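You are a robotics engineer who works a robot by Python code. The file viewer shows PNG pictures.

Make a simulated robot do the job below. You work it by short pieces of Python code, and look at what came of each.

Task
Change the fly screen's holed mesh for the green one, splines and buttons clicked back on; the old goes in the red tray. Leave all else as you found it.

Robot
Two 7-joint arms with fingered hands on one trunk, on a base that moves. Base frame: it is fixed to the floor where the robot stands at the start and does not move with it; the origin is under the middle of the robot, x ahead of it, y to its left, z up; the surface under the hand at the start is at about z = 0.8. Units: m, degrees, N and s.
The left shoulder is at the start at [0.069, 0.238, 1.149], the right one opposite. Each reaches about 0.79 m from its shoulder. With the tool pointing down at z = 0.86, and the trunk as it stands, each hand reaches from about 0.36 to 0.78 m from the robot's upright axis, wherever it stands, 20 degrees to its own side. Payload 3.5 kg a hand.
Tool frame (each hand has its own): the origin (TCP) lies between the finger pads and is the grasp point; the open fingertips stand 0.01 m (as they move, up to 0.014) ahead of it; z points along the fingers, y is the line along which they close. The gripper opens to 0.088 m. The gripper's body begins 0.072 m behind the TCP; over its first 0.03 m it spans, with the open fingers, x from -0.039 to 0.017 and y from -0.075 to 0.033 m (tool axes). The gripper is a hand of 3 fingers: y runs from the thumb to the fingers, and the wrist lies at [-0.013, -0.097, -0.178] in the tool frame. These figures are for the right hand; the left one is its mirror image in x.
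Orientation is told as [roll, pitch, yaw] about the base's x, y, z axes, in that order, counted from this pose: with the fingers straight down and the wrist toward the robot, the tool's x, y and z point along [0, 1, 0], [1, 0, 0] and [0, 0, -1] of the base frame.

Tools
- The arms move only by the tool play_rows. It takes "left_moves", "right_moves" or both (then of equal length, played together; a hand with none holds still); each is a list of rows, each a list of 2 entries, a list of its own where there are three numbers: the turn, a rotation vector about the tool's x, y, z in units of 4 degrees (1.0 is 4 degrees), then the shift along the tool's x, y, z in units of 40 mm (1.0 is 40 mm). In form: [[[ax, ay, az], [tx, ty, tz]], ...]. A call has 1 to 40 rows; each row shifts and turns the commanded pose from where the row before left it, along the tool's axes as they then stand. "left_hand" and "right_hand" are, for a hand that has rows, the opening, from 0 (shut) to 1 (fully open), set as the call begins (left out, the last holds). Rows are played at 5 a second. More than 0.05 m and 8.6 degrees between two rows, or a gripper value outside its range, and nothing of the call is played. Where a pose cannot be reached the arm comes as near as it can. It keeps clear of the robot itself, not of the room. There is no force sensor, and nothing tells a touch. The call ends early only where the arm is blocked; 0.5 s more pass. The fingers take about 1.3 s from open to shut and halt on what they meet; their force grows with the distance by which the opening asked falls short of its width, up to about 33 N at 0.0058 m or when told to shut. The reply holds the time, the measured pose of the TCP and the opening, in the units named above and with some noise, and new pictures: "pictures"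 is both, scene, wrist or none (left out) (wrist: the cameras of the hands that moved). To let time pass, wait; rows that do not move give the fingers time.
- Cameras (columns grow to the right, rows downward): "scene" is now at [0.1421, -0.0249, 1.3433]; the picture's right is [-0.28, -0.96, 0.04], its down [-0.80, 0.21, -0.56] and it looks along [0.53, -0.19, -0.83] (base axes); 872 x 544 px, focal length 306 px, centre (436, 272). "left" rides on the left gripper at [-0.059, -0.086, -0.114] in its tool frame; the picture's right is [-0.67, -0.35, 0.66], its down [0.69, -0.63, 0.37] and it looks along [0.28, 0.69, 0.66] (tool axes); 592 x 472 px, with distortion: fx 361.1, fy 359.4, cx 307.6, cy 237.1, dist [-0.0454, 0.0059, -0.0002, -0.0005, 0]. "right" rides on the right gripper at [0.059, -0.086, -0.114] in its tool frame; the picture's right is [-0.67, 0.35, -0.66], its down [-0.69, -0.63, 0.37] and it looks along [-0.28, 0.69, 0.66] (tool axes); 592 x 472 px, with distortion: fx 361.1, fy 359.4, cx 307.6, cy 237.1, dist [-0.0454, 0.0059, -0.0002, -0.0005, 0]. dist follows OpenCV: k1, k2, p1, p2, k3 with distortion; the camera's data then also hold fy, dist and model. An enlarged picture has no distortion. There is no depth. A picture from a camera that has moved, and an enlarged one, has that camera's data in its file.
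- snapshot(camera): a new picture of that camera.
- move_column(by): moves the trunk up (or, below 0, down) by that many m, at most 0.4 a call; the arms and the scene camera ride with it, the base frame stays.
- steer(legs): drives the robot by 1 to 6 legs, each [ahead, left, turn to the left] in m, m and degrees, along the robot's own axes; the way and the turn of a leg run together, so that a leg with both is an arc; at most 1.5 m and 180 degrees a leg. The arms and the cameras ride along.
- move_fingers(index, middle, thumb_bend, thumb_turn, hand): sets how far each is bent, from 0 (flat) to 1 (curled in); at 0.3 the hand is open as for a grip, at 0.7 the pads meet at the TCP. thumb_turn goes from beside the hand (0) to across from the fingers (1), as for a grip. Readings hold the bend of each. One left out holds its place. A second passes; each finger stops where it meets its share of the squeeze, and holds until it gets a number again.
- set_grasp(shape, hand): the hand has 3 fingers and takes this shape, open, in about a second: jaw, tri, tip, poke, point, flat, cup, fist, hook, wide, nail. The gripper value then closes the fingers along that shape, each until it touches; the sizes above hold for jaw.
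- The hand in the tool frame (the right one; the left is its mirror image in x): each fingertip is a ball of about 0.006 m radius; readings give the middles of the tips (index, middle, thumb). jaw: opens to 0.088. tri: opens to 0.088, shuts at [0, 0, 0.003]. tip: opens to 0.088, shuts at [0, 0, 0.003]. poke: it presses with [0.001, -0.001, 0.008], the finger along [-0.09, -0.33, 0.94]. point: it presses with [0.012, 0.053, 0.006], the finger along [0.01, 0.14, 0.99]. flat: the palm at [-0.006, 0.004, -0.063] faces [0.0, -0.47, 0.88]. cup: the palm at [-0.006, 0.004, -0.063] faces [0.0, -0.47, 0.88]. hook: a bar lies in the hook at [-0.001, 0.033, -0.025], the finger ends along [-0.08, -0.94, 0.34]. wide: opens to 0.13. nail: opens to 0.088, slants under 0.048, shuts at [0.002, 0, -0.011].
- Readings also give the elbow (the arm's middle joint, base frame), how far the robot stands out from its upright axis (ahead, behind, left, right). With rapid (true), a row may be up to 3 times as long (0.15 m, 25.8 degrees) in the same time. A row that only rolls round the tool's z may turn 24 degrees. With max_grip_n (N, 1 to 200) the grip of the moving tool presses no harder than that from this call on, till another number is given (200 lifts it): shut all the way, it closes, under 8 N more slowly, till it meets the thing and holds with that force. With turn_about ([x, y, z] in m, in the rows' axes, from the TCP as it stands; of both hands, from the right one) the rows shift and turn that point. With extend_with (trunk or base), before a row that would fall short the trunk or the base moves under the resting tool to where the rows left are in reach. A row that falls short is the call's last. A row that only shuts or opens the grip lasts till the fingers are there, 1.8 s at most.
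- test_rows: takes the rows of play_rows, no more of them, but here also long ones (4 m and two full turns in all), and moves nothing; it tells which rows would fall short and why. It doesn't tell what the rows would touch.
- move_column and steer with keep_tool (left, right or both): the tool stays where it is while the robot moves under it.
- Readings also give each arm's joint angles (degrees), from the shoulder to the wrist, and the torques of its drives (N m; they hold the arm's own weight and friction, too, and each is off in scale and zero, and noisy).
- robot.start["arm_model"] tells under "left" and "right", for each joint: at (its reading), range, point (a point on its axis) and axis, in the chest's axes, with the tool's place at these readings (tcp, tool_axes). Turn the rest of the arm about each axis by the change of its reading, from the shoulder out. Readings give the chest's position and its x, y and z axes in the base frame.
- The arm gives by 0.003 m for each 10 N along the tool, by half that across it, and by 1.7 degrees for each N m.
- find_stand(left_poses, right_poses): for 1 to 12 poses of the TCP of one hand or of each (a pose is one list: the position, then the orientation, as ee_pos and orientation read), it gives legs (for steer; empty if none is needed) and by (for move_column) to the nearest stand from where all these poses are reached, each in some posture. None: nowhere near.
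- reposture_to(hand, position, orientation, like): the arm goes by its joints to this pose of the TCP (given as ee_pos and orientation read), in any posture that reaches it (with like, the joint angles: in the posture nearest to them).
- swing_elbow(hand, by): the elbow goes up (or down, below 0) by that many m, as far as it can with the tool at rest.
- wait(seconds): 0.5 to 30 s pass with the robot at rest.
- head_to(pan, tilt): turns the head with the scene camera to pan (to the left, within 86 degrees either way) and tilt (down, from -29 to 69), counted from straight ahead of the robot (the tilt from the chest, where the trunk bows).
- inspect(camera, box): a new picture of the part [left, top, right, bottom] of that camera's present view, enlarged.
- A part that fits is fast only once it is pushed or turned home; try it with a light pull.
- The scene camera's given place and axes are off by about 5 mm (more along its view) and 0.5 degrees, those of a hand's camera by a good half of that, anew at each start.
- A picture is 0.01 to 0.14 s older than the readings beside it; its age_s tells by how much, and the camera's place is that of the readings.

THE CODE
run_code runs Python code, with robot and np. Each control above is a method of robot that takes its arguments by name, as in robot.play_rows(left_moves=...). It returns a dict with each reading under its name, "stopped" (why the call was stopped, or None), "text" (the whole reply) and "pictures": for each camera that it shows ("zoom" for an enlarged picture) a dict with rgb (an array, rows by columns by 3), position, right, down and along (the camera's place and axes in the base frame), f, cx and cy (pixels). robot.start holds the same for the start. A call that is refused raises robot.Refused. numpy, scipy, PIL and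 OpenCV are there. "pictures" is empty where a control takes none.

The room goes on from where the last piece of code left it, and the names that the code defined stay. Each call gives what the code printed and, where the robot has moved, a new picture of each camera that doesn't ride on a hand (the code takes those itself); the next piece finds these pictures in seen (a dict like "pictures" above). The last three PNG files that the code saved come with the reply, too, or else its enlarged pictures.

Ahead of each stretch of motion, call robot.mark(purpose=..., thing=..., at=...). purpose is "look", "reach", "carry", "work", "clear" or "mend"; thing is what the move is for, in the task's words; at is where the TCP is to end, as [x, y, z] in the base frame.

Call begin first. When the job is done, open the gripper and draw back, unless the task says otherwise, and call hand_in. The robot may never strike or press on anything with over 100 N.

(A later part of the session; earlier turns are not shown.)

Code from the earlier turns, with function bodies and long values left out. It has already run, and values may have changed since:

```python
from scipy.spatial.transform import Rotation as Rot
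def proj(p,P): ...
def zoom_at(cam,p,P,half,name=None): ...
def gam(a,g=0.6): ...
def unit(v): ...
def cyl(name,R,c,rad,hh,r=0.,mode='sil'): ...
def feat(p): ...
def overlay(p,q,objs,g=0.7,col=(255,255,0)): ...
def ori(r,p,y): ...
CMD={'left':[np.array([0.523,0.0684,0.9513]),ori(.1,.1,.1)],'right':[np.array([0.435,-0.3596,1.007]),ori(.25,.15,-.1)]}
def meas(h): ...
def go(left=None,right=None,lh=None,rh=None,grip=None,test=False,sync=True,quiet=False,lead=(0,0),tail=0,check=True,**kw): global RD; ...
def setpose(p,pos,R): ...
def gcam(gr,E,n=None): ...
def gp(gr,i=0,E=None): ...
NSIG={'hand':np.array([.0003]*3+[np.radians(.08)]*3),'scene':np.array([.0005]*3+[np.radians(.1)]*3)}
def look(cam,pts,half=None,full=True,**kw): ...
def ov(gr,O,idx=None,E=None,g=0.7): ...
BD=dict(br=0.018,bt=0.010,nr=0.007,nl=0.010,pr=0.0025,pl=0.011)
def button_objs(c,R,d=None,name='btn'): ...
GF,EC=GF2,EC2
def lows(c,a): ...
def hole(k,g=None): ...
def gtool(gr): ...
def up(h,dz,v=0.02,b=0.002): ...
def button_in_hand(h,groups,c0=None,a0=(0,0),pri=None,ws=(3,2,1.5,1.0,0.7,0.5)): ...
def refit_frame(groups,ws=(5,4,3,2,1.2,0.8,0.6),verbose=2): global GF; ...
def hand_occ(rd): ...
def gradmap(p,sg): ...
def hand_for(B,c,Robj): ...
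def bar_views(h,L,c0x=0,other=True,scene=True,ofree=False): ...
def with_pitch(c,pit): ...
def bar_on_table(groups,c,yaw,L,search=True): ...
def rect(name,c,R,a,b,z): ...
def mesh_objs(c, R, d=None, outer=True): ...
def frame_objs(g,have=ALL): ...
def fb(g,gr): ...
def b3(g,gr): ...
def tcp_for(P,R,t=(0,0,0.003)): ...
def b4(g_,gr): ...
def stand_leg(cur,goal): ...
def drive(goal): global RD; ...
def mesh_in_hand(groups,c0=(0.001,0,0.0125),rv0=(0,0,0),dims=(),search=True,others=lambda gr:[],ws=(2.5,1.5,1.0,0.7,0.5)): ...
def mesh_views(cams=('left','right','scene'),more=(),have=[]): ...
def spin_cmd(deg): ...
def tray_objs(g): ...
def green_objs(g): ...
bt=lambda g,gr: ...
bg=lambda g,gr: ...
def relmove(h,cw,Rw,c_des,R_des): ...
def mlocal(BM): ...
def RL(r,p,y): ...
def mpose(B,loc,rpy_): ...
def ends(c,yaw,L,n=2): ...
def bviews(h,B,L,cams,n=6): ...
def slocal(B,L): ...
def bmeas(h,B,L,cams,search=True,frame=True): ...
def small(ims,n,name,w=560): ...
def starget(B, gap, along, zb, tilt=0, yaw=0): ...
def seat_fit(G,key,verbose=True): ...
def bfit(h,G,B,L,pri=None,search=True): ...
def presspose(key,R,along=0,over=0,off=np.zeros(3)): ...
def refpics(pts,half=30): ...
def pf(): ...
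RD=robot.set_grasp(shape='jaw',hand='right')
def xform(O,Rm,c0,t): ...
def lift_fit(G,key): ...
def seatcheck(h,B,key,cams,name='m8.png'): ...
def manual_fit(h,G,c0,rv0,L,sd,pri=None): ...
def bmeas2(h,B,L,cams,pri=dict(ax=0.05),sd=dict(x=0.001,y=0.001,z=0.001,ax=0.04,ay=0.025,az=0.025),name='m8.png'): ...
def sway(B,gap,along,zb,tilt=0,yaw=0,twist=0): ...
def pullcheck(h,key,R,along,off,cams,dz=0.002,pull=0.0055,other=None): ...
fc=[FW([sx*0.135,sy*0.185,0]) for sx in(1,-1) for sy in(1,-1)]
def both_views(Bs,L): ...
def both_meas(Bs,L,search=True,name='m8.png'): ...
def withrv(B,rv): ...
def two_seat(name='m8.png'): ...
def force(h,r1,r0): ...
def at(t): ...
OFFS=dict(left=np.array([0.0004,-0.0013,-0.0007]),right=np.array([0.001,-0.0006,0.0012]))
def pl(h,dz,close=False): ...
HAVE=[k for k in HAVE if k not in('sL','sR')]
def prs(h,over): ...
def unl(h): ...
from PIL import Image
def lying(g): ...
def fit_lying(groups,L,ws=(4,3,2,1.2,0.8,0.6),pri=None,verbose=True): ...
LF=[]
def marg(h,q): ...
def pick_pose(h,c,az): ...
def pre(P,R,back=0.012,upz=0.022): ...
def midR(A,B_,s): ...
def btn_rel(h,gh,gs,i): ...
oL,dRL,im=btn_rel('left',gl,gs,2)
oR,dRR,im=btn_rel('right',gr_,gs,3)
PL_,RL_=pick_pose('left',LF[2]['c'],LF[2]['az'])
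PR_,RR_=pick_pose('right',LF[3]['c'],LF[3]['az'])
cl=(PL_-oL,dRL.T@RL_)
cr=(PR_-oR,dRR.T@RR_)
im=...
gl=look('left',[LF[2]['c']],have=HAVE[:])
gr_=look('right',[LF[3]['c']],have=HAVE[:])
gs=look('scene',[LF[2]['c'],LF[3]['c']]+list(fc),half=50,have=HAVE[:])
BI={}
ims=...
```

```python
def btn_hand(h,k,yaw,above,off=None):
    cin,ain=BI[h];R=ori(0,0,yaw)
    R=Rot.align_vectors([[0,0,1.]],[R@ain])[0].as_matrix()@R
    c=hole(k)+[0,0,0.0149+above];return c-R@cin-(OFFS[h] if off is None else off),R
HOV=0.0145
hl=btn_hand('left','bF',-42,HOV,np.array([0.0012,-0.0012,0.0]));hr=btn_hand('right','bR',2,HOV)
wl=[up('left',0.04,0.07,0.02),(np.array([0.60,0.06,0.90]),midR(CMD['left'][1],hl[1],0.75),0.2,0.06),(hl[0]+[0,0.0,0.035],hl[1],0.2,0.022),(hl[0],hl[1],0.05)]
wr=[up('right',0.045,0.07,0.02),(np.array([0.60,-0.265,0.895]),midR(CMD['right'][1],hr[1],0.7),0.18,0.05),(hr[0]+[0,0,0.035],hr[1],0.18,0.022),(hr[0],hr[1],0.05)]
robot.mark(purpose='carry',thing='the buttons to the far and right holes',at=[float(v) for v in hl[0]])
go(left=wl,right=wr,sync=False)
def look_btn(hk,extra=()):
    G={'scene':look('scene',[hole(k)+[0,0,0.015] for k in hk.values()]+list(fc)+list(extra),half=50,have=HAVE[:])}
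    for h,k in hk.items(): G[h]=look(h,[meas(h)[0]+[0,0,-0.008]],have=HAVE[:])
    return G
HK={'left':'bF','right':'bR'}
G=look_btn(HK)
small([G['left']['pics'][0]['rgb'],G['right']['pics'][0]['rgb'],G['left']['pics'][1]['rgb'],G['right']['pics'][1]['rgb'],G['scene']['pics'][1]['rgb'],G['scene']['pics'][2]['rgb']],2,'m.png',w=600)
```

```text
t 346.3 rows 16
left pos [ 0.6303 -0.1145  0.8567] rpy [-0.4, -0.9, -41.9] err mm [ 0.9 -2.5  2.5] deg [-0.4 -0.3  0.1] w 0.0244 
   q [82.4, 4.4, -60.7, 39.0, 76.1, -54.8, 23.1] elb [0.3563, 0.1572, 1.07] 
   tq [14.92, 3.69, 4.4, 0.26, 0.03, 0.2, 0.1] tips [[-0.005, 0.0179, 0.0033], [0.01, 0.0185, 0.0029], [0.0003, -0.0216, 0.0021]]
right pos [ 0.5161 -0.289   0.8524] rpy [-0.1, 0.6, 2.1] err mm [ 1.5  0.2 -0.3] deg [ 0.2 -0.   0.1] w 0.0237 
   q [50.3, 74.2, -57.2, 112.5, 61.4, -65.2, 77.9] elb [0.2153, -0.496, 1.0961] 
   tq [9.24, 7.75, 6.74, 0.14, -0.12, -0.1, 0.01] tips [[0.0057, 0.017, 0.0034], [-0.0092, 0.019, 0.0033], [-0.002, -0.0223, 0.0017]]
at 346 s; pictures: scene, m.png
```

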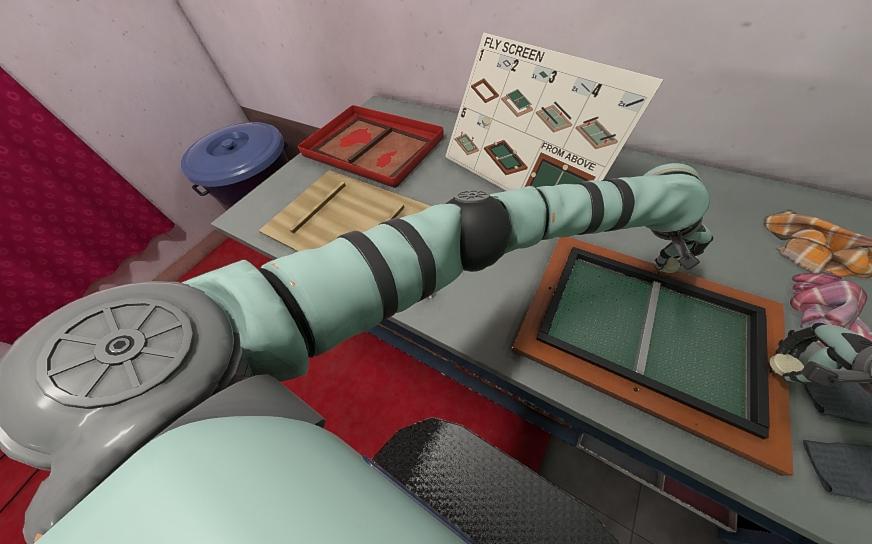

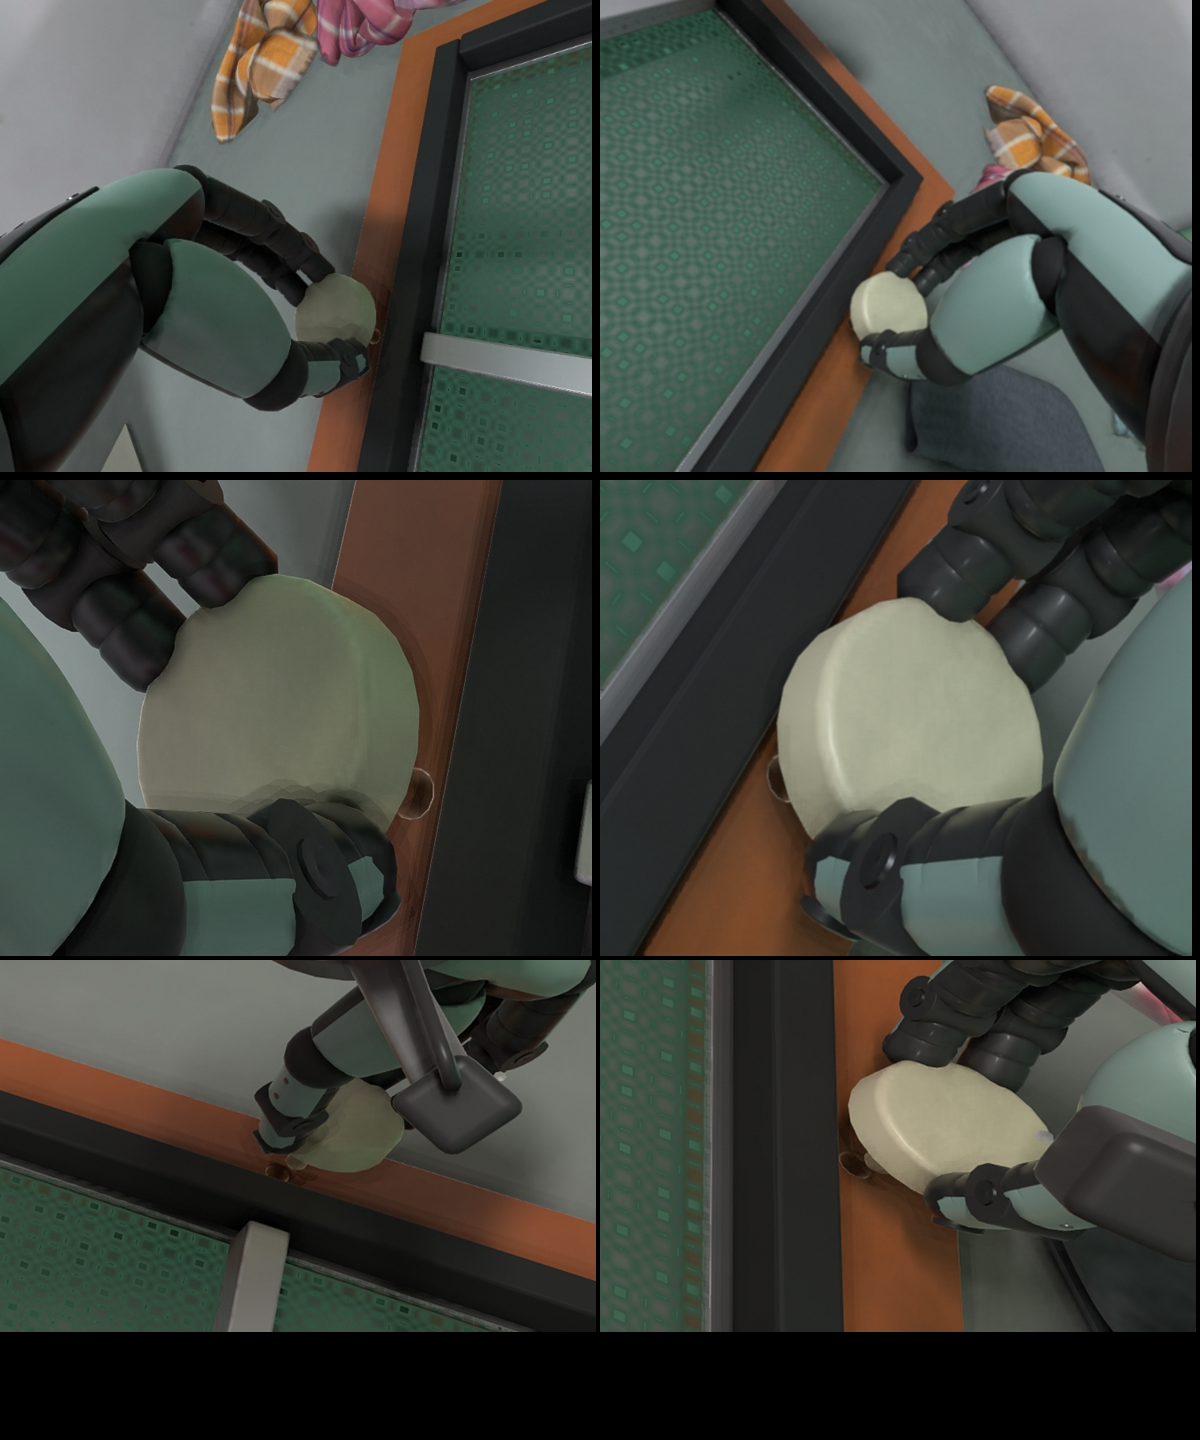

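```python
def hole_ring(k,r=0.0035):
    t=np.linspace(0,2*np.pi,24,endpoint=False);return hole(k)+r*np.c_[np.cos(t),np.sin(t),0*t]
from PIL import ImageDraw
def mark_pts(im,p,P,col=(0,255,255)):
    I=Image.fromarray(np.asarray(im));d=ImageDraw.Draw(I)
    for u,v in proj(p,P): d.ellipse([u-1,v-1,u+1,v+1],fill=col)
    return np.asarray(I)
def btn_state(G,HK,show_=True,refit=True,ws=(2,1.5,1.0,0.7,0.5),pri=None):
    if refit: refit_frame([G['scene']]+[G[h] for h in HK],ws=(3,2,1.2,0.8,0.6),verbose=0)
    out={};ims=[]
    for j,(h,k) in enumerate(HK.items()):
        cin,ain=BI[h]
        a0=(ain[1],-ain[0])
        cin,ain,c,a,O=button_in_hand(h,[G[h],G['scene']],cin,a0,ws=ws,pri=pri or dict(x=0.0008,y=0.0008,z=0.001,ax=0.03,ay=0.03))
        tip=c-a*0.0248;print(h,k,'centre-seat mm',np.round((c-hole(k)-[0,0,0.0149])*1000,1),'tip-hole mm',np.round((tip-hole(k))*1000,1),'tilt deg',np.round(np.degrees(a[:2]),1))
        out[h]=dict(cin=cin,ain=ain,c=c,a=a,tip=tip,O=O)
        for gr,i in((G[h],1),(G['scene'],1+j)): ims.append(mark_pts(ov(gr,O,[i])[0],gp(gr,i),hole_ring(k)))
    if show_: small(ims,2,'m.png',w=760)
    return out
S_=btn_state(G,HK)
```

```text
frame moved mm [-0.2  0.3] deg -0.02
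n [214, 1096] med|e| [0.14, 0.24]
x=0.0018(0.0002) y=-0.0004(0.0004) z=0.0063(0.0005) ax=0.0158(0.0120) ay=-0.0137(0.0113)
in tool [ 0.0018 -0.0004  0.0063] [ 0.0137  0.0158 -0.9998] true-cmd [ 0.9 -2.4  1.9]
left bF centre-seat mm [ 0.2 -1.4 16.2] tip-hole mm [-0.2 -1.7  6.3] tilt deg [0.9 0.9]
n [247, 1087] med|e| [0.1, 0.26]
x=-0.0026(0.0003) y=-0.0015(0.0004) z=0.0062(0.0005) ax=-0.0326(0.0130) ay=0.0023(0.0151)
in tool [-0.0026 -0.0015  0.0062] [-0.0023 -0.0326 -0.9995] true-cmd [ 2.   0.4 -0.3]
right bR centre-seat mm [ 0.5 -0.3 12.7] tip-hole mm [ 1.1 -0.3  2.8] tilt deg [-1.3  0. ]
at 346 s; pictures: m.png
```

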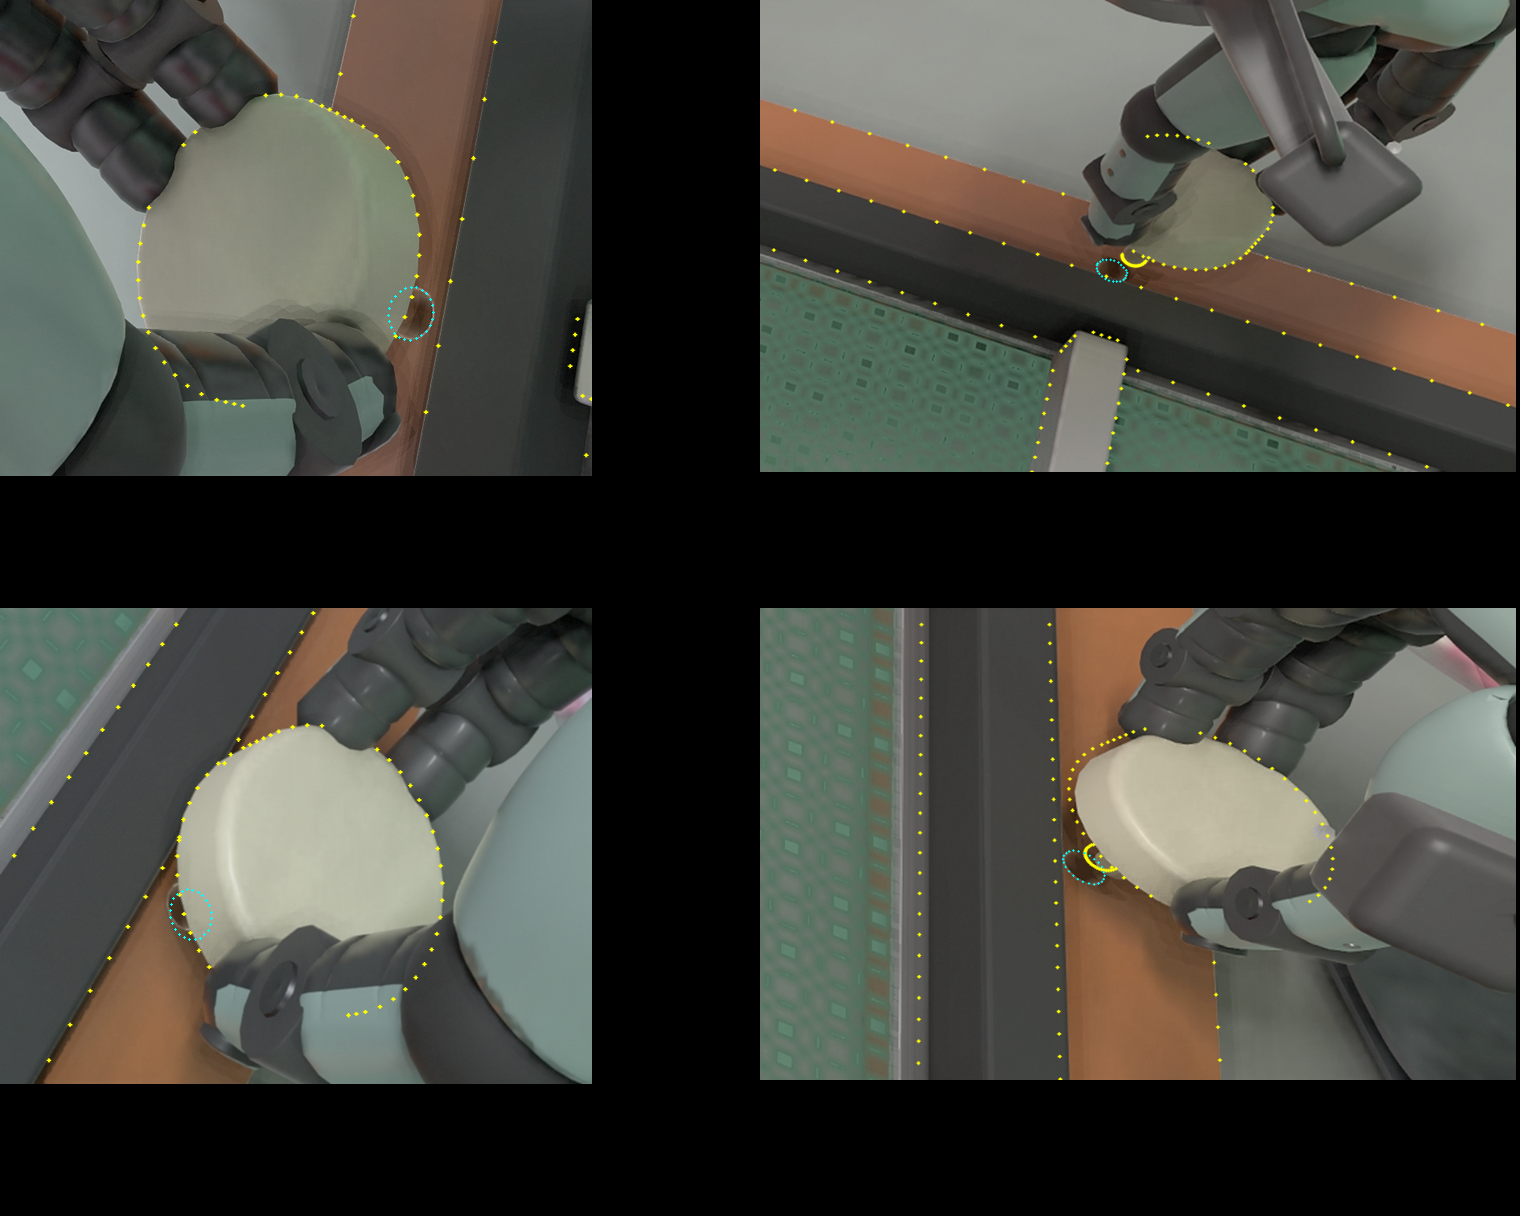

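```python
G['scene']['wt']=2.5
S_=btn_state(G,HK,ws=(3,2.5,2,1.5,1.0,0.7,0.5),pri=dict(x=0.0015,y=0.0015,z=0.0015,ax=0.03,ay=0.03))
```

```text
frame moved mm [0.1 0. ] deg -0.01
n [219, 1094] med|e| [0.14, 0.25]
x=0.0018(0.0002) y=-0.0003(0.0004) z=0.0064(0.0005) ax=0.0168(0.0093) ay=-0.0140(0.0084)
in tool [ 0.0018 -0.0003  0.0064] [ 0.014   0.0168 -0.9998] true-cmd [ 1.  -2.3  1.9]
left bF centre-seat mm [ 0.2 -1.3 16.1] tip-hole mm [-0.2 -1.7  6.2] tilt deg [0.9 0.8]
n [249, 1104] med|e| [0.14, 0.26]
x=-0.0024(0.0003) y=-0.0020(0.0005) z=0.0056(0.0005) ax=-0.0465(0.0103) ay=0.0370(0.0100)
in tool [-0.0024 -0.002   0.0056] [-0.037  -0.0465 -0.9982] true-cmd [ 1.8  0.4 -0.1]
right bR centre-seat mm [-0.1 -0.2 13.6] tip-hole mm [0.7 0.7 3.7] tilt deg [-2. -2.]
at 346 s; pictures: m.png
```

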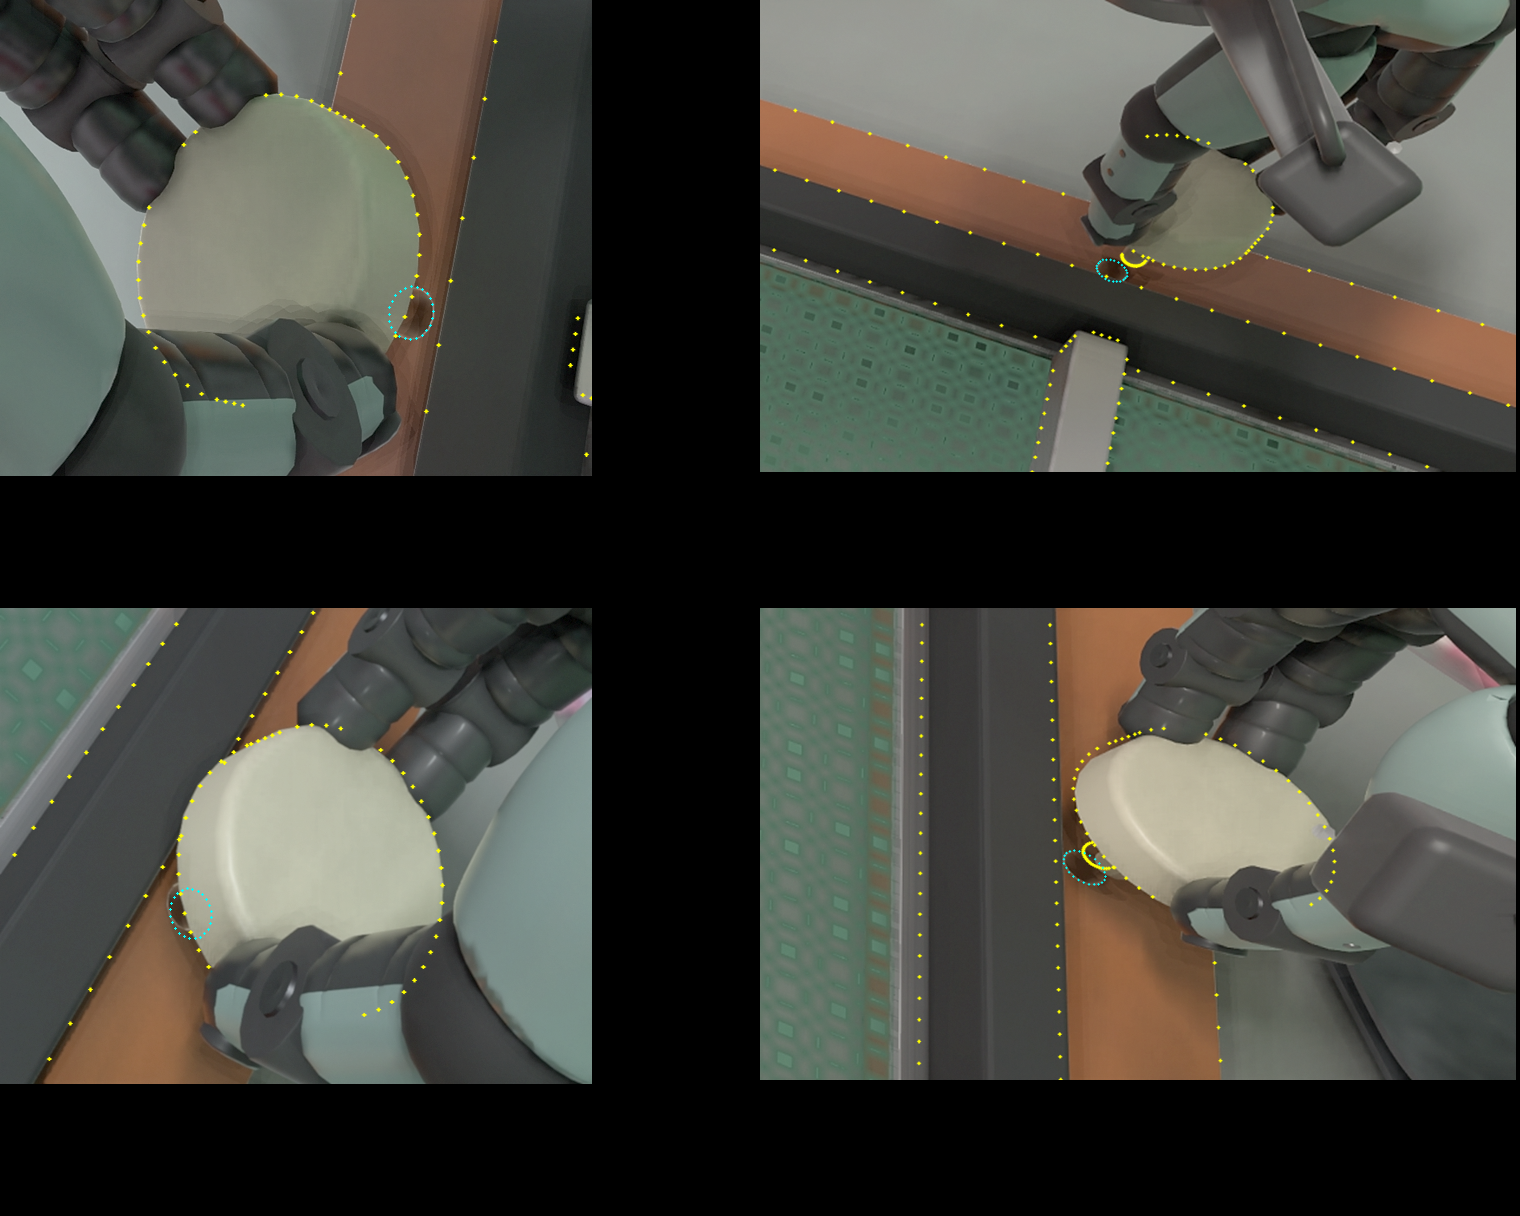

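```python
q=gp(G['scene'])
z1=zoom_at('scene',q,hole('bR')+[0,0,0.012],28);feat(z1)
p1=setpose(z1,*gcam(G['scene'],EC))
def draw_btn(p,c,a,g=0.7):
    xx=unit(np.cross([0,1.,0],a));return overlay(z1,p,button_objs(c,np.column_stack([xx,np.cross(a,xx),a])),g)
ims=[gam(z1['rgb'],0.7) if True else None]
for d,a in [((0.3,-1.0,13.0),(0,0)),((0.0,-1.3,13.3),(0,0)),((0.5,-1.3,12.8),(0,0))]:
    ims.append(mark_pts(draw_btn(p1,hole('bR')+[0,0,0.0149]+np.array(d)/1000,unit([a[0],a[1],1])),p1,hole_ring('bR')))
small(ims,2,'m.png',w=870)
```

```text
at 346 s; pictures: m.png
```

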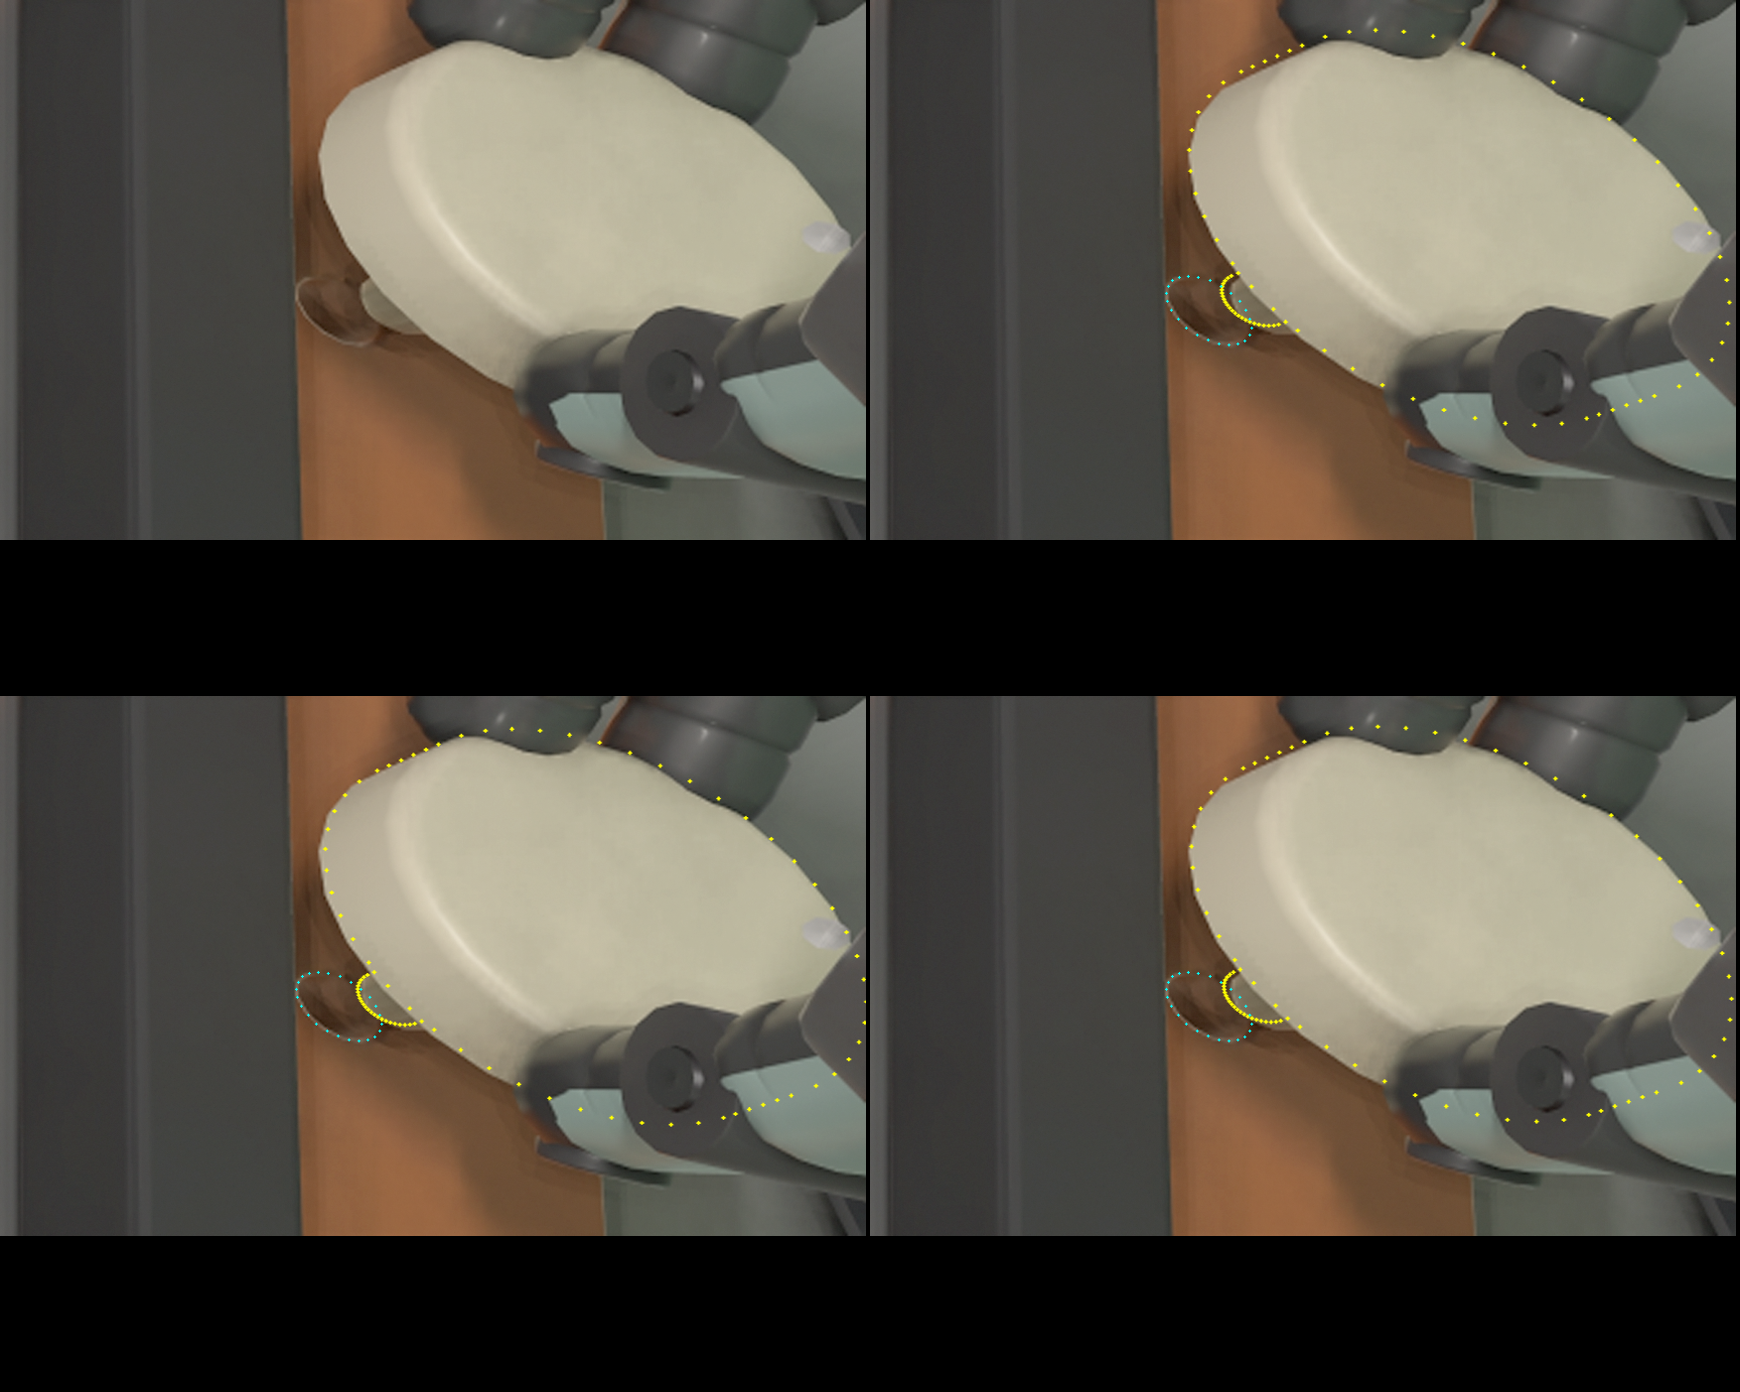

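```python
FREE={'left':[RD],'right':[RD]}
def corr(h,c,a,k,above,wtilt=1.0):
    rv=Rot.align_vectors([[0,0,1.]],[a])[0].as_rotvec()*wtilt;dR=Rot.from_rotvec(rv).as_matrix()
    return relmove(h,c,np.eye(3),hole(k)+[0,0,0.0149+above],dR)
cR=hole('bR')+[0,0,0.0149]+np.array([-0.1,-1.0,13.2])/1000
cL=S_['left']['c']+[0,0.0002,0]
l1=corr('left',cL,S_['left']['a'],'bF',0.0125,0.7);l2=(l1[0]-[0,0,0.0060],l1[1])
r1=corr('right',cR,np.array([0,0,1.]),'bR',0.0120);r2=(r1[0]-[0,0,0.0055],r1[1])
robot.mark(purpose='carry',thing='the buttons into the far and right holes',at=[float(v) for v in l2[0]])
go(left=[(l1[0],l1[1],0.012,0.001),(l2[0],l2[1],0.008)],right=[(r1[0],r1[1],0.008,0.001),(r2[0],r2[1],0.008)])
print(force('left',RD,FREE['left']),force('right',RD,FREE['right']))
def look_btn(hk,extra=()):
    G={'scene':look('scene',[hole(k)+[0,0,0.012] for k in hk.values()]+list(fc)+list(extra),half=40,have=HAVE[:])}
    for h,k in hk.items(): G[h]=look(h,[meas(h)[0]+[0,0,-0.008]],have=HAVE[:])
    G['scene']['wt']=2.0
    return G
def button_objs(c,R,d=None,name='btn'):
    d=d or BD;z=R[:,2]
    return [cyl(name,R,c,d['br'],d['bt']/2,0.0012),cyl(name+'n',R,c-z*(d['bt']/2+d['nl']/2),d['nr'],d['nl']/2,0.0012)]+([cyl(name+'p',R,c-z*(d['bt']/2+d['nl']+d['pl']/2),d['pr'],d['pl']/2,0.0014)] if PEG else [])
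PEG=False
G=look_btn(HK);S_=btn_state(G,HK)
```

```text
t 347.8 rows 6
left pos [ 0.6301 -0.1122  0.8471] rpy [0.3, -0.9, -41.9] err mm [ 1.  -1.3  2.5] deg [-0.4 -0.1  0.1] w 0.0244 
   q [81.7, 3.9, -61.4, 38.3, 74.7, -53.5, 22.9] elb [0.3524, 0.1563, 1.0657] 
   tq [15.44, 2.73, 4.03, 0.22, -0.08, 0.26, 0.16] tips [[-0.005, 0.0179, 0.0033], [0.01, 0.0185, 0.0029], [0.0012, -0.0212, 0.0026]]
right pos [ 0.5165 -0.2881  0.8469] rpy [0.0, 0.6, 2.1] err mm [1.8 0.1 0.9] deg [ 0.3 -0.   0.1] w 0.0238 
   q [49.8, 73.6, -57.4, 112.0, 60.3, -64.8, 78.0] elb [0.2192, -0.493, 1.0943] 
   tq [8.96, 8.23, 6.64, 0.47, -0.1, -0.04, -0.01] tips [[0.0063, 0.0172, 0.0028], [-0.0096, 0.0182, 0.0029], [0.0002, -0.0219, 0.0036]]
(array([ 0.8, -0.9, -0.6]), np.float64(0.4)) (array([-0.7, -0. ,  0.5]), np.float64(-0.1))
frame moved mm [-0.4  0.4] deg 0.01
n [197, 954] med|e| [0.14, 0.27]
x=0.0018(0.0002) y=-0.0004(0.0004) z=0.0064(0.0005) ax=0.0126(0.0176) ay=-0.0126(0.0164)
in tool [ 0.0018 -0.0004  0.0064] [ 0.0126  0.0126 -0.9998] true-cmd [ 0.5 -1.7  1.4]
left bF centre-seat mm [-0.1  0.1  6. ] tip-hole mm [-0.2 -0.1 -3.9] tilt deg [0.2 0.5]
n [237, 956] med|e| [0.12, 0.28]
x=-0.0015(0.0003) y=-0.0018(0.0004) z=0.0061(0.0005) ax=-0.0140(0.0157) ay=-0.0057(0.0165)
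in tool [-0.0015 -0.0018  0.0061] [ 0.0057 -0.014  -0.9999] true-cmd [1.4 0.6 0.3]
right bR centre-seat mm [0.1 1.6 6.8] tip-hole mm [ 0.2  1.4 -3.1] tilt deg [-0.2  0.4]
at 348 s; pictures: scene, m.png
```

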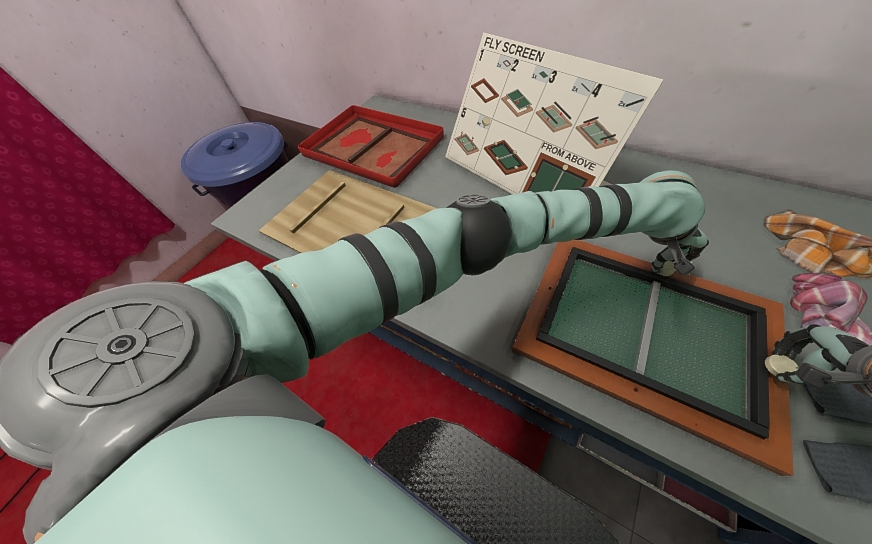

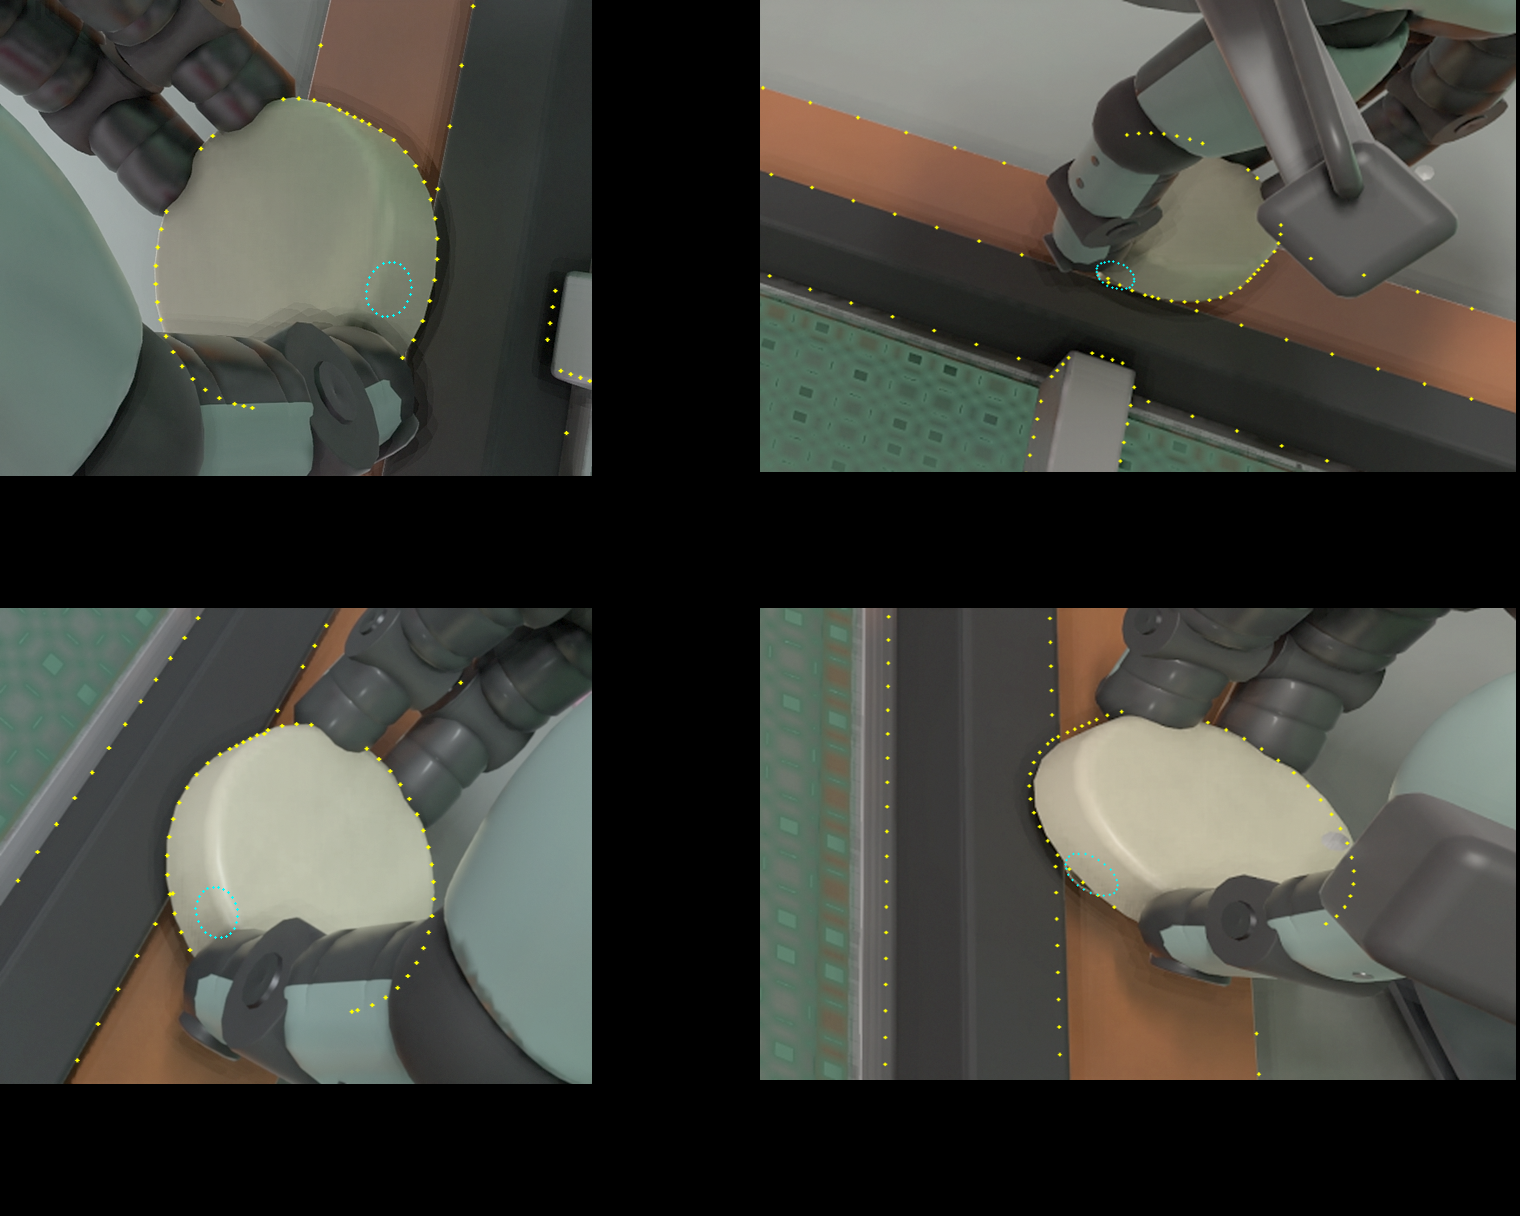

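```python
FREE['left'].append(RD);FREE['right'].append(RD)
SEAT={'left':CMD['left'][0]-[0,0,0.0060],'right':CMD['right'][0]+[0,-0.0005,-0.0068]}
robot.mark(purpose='work',thing='press the far and right buttons home',at=[float(v) for v in SEAT['left']])
go(left=[(SEAT['left']-[0,0,0.006],CMD['left'][1],0.012)],right=[(SEAT['right']-[0,0,0.006],CMD['right'][1],0.012)],tail=1)
print(force('left',RD,FREE['left']),force('right',RD,FREE['right']))
G=look_btn(HK);S_=btn_state(G,HK,pri=dict(x=0.001,y=0.001,z=0.002,ax=0.03,ay=0.03))
```

```text
t 349.5 rows 8
left pos [ 0.6303 -0.1115  0.8399] rpy [0.4, -1.1, -41.9] err mm [ 1.2 -0.6  7.3] deg [-0.5 -0.3  0.1] w 0.025 
   q [81.3, 2.7, -61.1, 35.8, 74.7, -51.9, 20.7] elb [0.3486, 0.1544, 1.0619] 
   tq [10.61, 1.81, 2.13, -0.81, 0.16, -0.63, 0.1] tips [[-0.0047, 0.0196, 0.0032], [0.0102, 0.0189, 0.0028], [0.0012, -0.0212, 0.0026]]
right pos [ 0.5158 -0.2892  0.8392] rpy [-0.2, 0.2, 2.1] err mm [ 1.1 -0.5  6. ] deg [ 0.1 -0.4  0.1] w 0.0243 
   q [48.9, 72.7, -57.5, 110.9, 58.7, -63.7, 77.7] elb [0.2161, -0.4925, 1.0872] 
   tq [4.14, 5.7, 1.62, -0.08, 0.92, -0.26, -0.13] tips [[0.0063, 0.0172, 0.0028], [-0.0096, 0.0182, 0.0029], [-0.0003, -0.0207, 0.002]]
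(array([-2.1,  0.3, -7.8]), np.float64(-8.8)) (array([ -1.7,   1. , -11.7]), np.float64(-13.0))
frame moved mm [ 1.  -0.3] deg 0.04
n [208, 979] med|e| [0.13, 0.25]
x=0.0020(0.0002) y=-0.0000(0.0005) z=0.0056(0.0006) ax=0.0182(0.0162) ay=-0.0057(0.0166)
in tool [ 0.002  -0.      0.0056] [ 0.0057  0.0182 -0.9998] true-cmd [ 1.  -1.9  6.5]
left bF centre-seat mm [-0.2  0.  -0. ] tip-hole mm [-0.1  0.  -9.9] tilt deg [-0.1  0. ]
n [227, 1002] med|e| [0.11, 0.24]
x=-0.0015(0.0003) y=-0.0015(0.0004) z=0.0050(0.0005) ax=-0.0078(0.0141) ay=0.0038(0.0138)
in tool [-0.0015 -0.0015  0.005 ] [-0.0038 -0.0078 -1.    ] true-cmd [ 1.3 -0.2  6. ]
right bR centre-seat mm [-0.8  0.6  0.7] tip-hole mm [-0.7  0.6 -9.2] tilt deg [-0.2 -0. ]
at 350 s; pictures: scene, m.png
```

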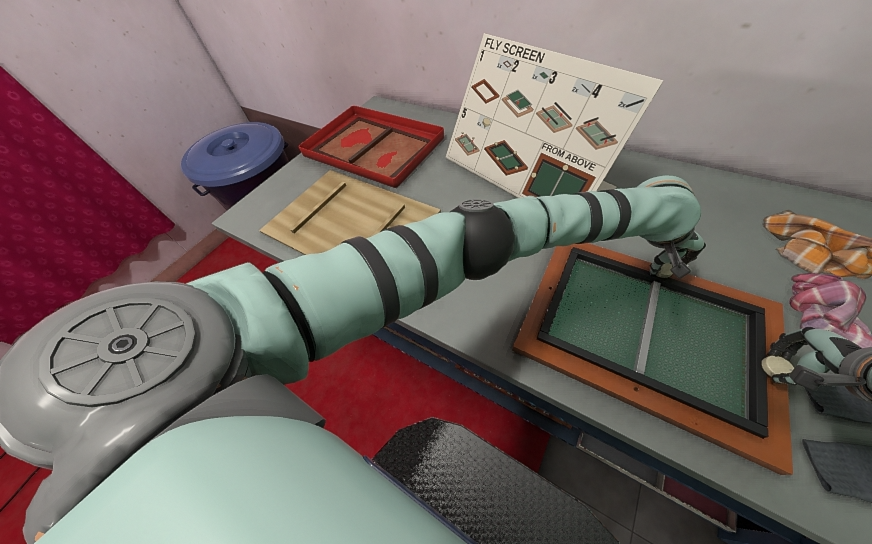

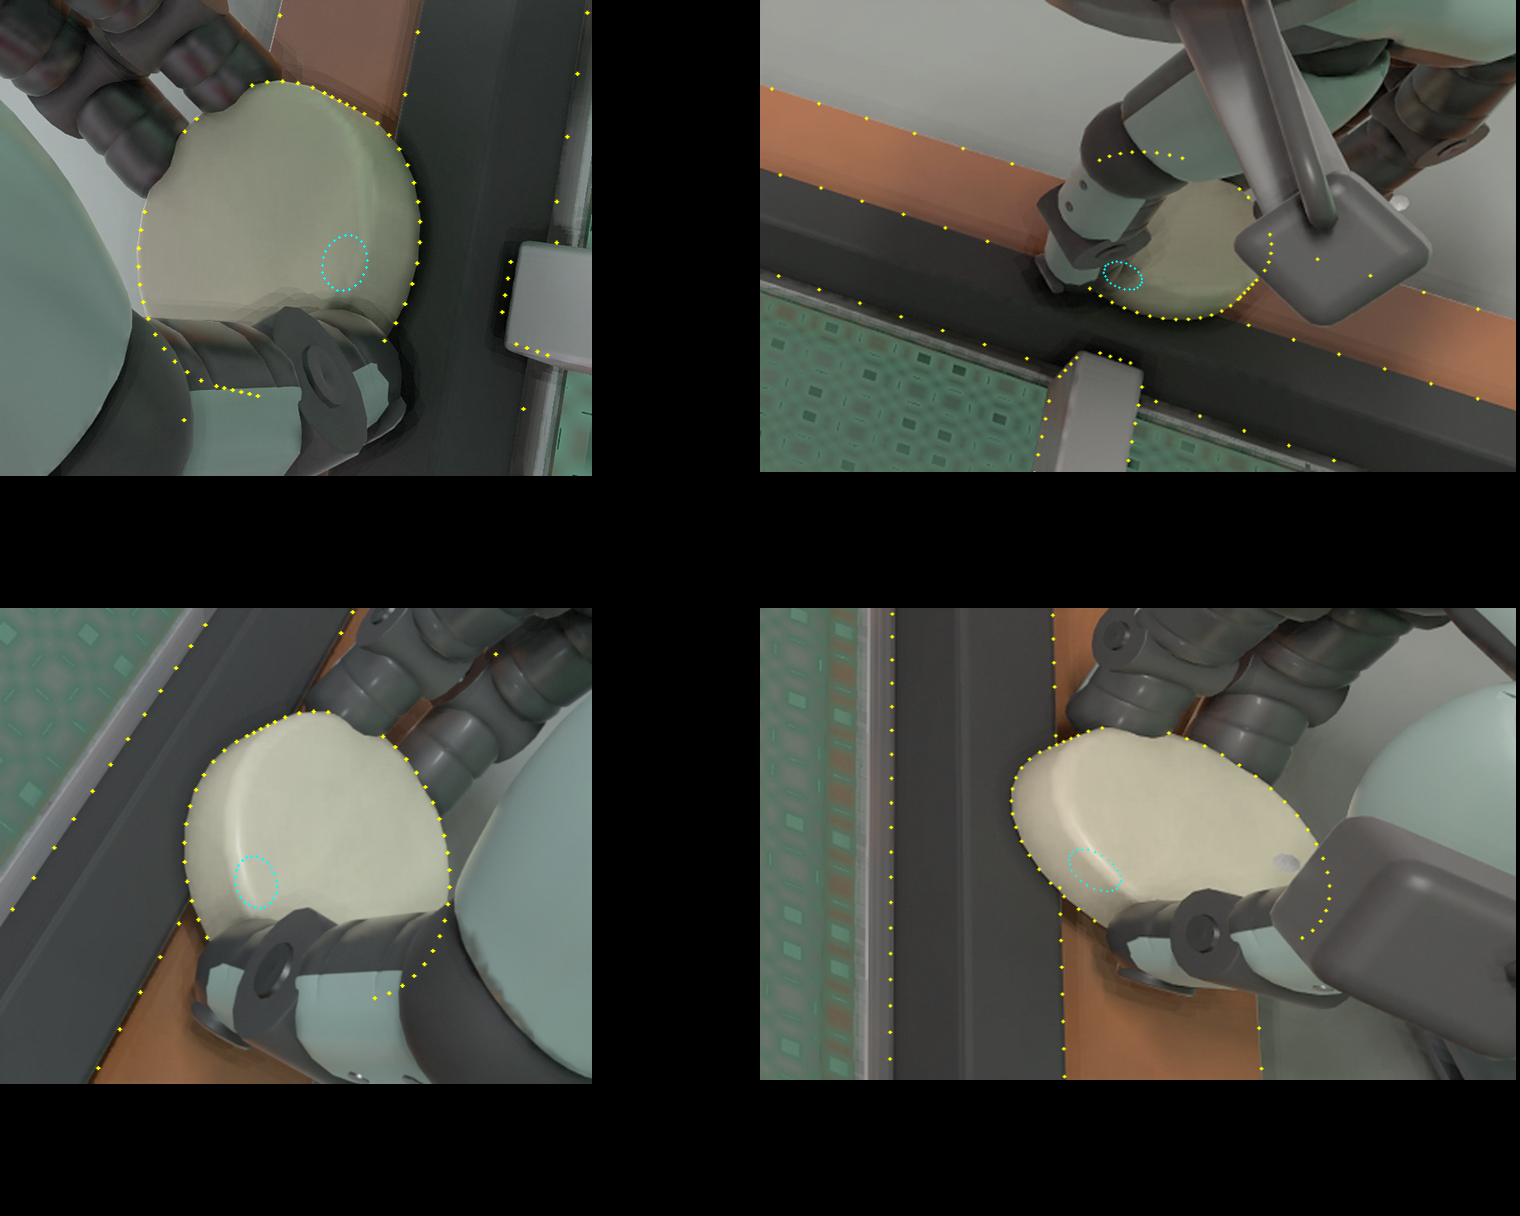

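```python
go(left=[(SEAT['left']-[0,0,0.0115],CMD['left'][1],0.012)],right=[(SEAT['right']-[0,0,0.010],CMD['right'][1],0.012)],tail=1)
print(force('left',RD,FREE['left']),force('right',RD,FREE['right']))
for h in HK: BI[h]=(S_[h]['cin'],BI[h][1])
G=look_btn(HK);S_=btn_state(G,HK,pri=dict(x=0.001,y=0.001,z=0.002,ax=0.03,ay=0.03))
```

```text
t 350.5 rows 4
left pos [ 0.6288 -0.1127  0.8388] rpy [0.4, -1.2, -41.9] err mm [-0.3 -1.8 11.7] deg [-0.6 -0.4  0.1] w 0.0261 
   q [81.6, 1.6, -60.7, 33.4, 75.2, -51.2, 18.9] elb [0.3466, 0.1479, 1.0619] 
   tq [3.64, 0.07, -0.37, -2.4, 0.2, -1.53, 0.04] tips [[-0.0047, 0.0196, 0.0032], [0.0102, 0.0189, 0.0028], [0.0011, -0.0206, 0.0017]]
right pos [ 0.5152 -0.2881  0.839 ] rpy [-0.4, 0.2, 1.9] err mm [0.5 0.6 9.8] deg [-0.1 -0.4 -0.1] w 0.0261 
   q [48.8, 72.2, -57.6, 110.3, 58.3, -63.6, 77.6] elb [0.2149, -0.489, 1.0868] 
   tq [1.09, 4.68, -0.59, -0.43, 1.32, -0.34, -0.18] tips [[0.0047, 0.0179, 0.0035], [-0.0096, 0.0182, 0.0029], [0.0002, -0.0222, 0.0023]]
(array([ -1.6,  -1.5, -21. ]), np.float64(-20.3)) (array([ -1.6,   1.3, -18.1]), np.float64(-19.3))
frame moved mm [ 0.  -0.1] deg 0.01
n [218, 976] med|e| [0.11, 0.25]
x=0.0023(0.0003) y=0.0003(0.0004) z=0.0053(0.0006) ax=0.0184(0.0161) ay=-0.0079(0.0168)
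in tool [0.0023 0.0003 0.0053] [ 0.0079  0.0184 -0.9998] true-cmd [-0.  -2.1 12.3]
left bF centre-seat mm [-0.8 -0.1  0.6] tip-hole mm [-0.8 -0.2 -9.3] tilt deg [-0.   0.2]
n [229, 1001] med|e| [0.08, 0.22]
x=-0.0017(0.0003) y=-0.0016(0.0004) z=0.0045(0.0005) ax=-0.0064(0.0136) ay=0.0090(0.0131)
in tool [-0.0017 -0.0016  0.0045] [-0.009  -0.0064 -0.9999] true-cmd [ 1.1  0.2 10. ]
right bR centre-seat mm [-1.1  0.8  1.2] tip-hole mm [-1.1  0.8 -8.7] tilt deg [-0.2 -0.1]
at 350 s; pictures: scene, m.png
```

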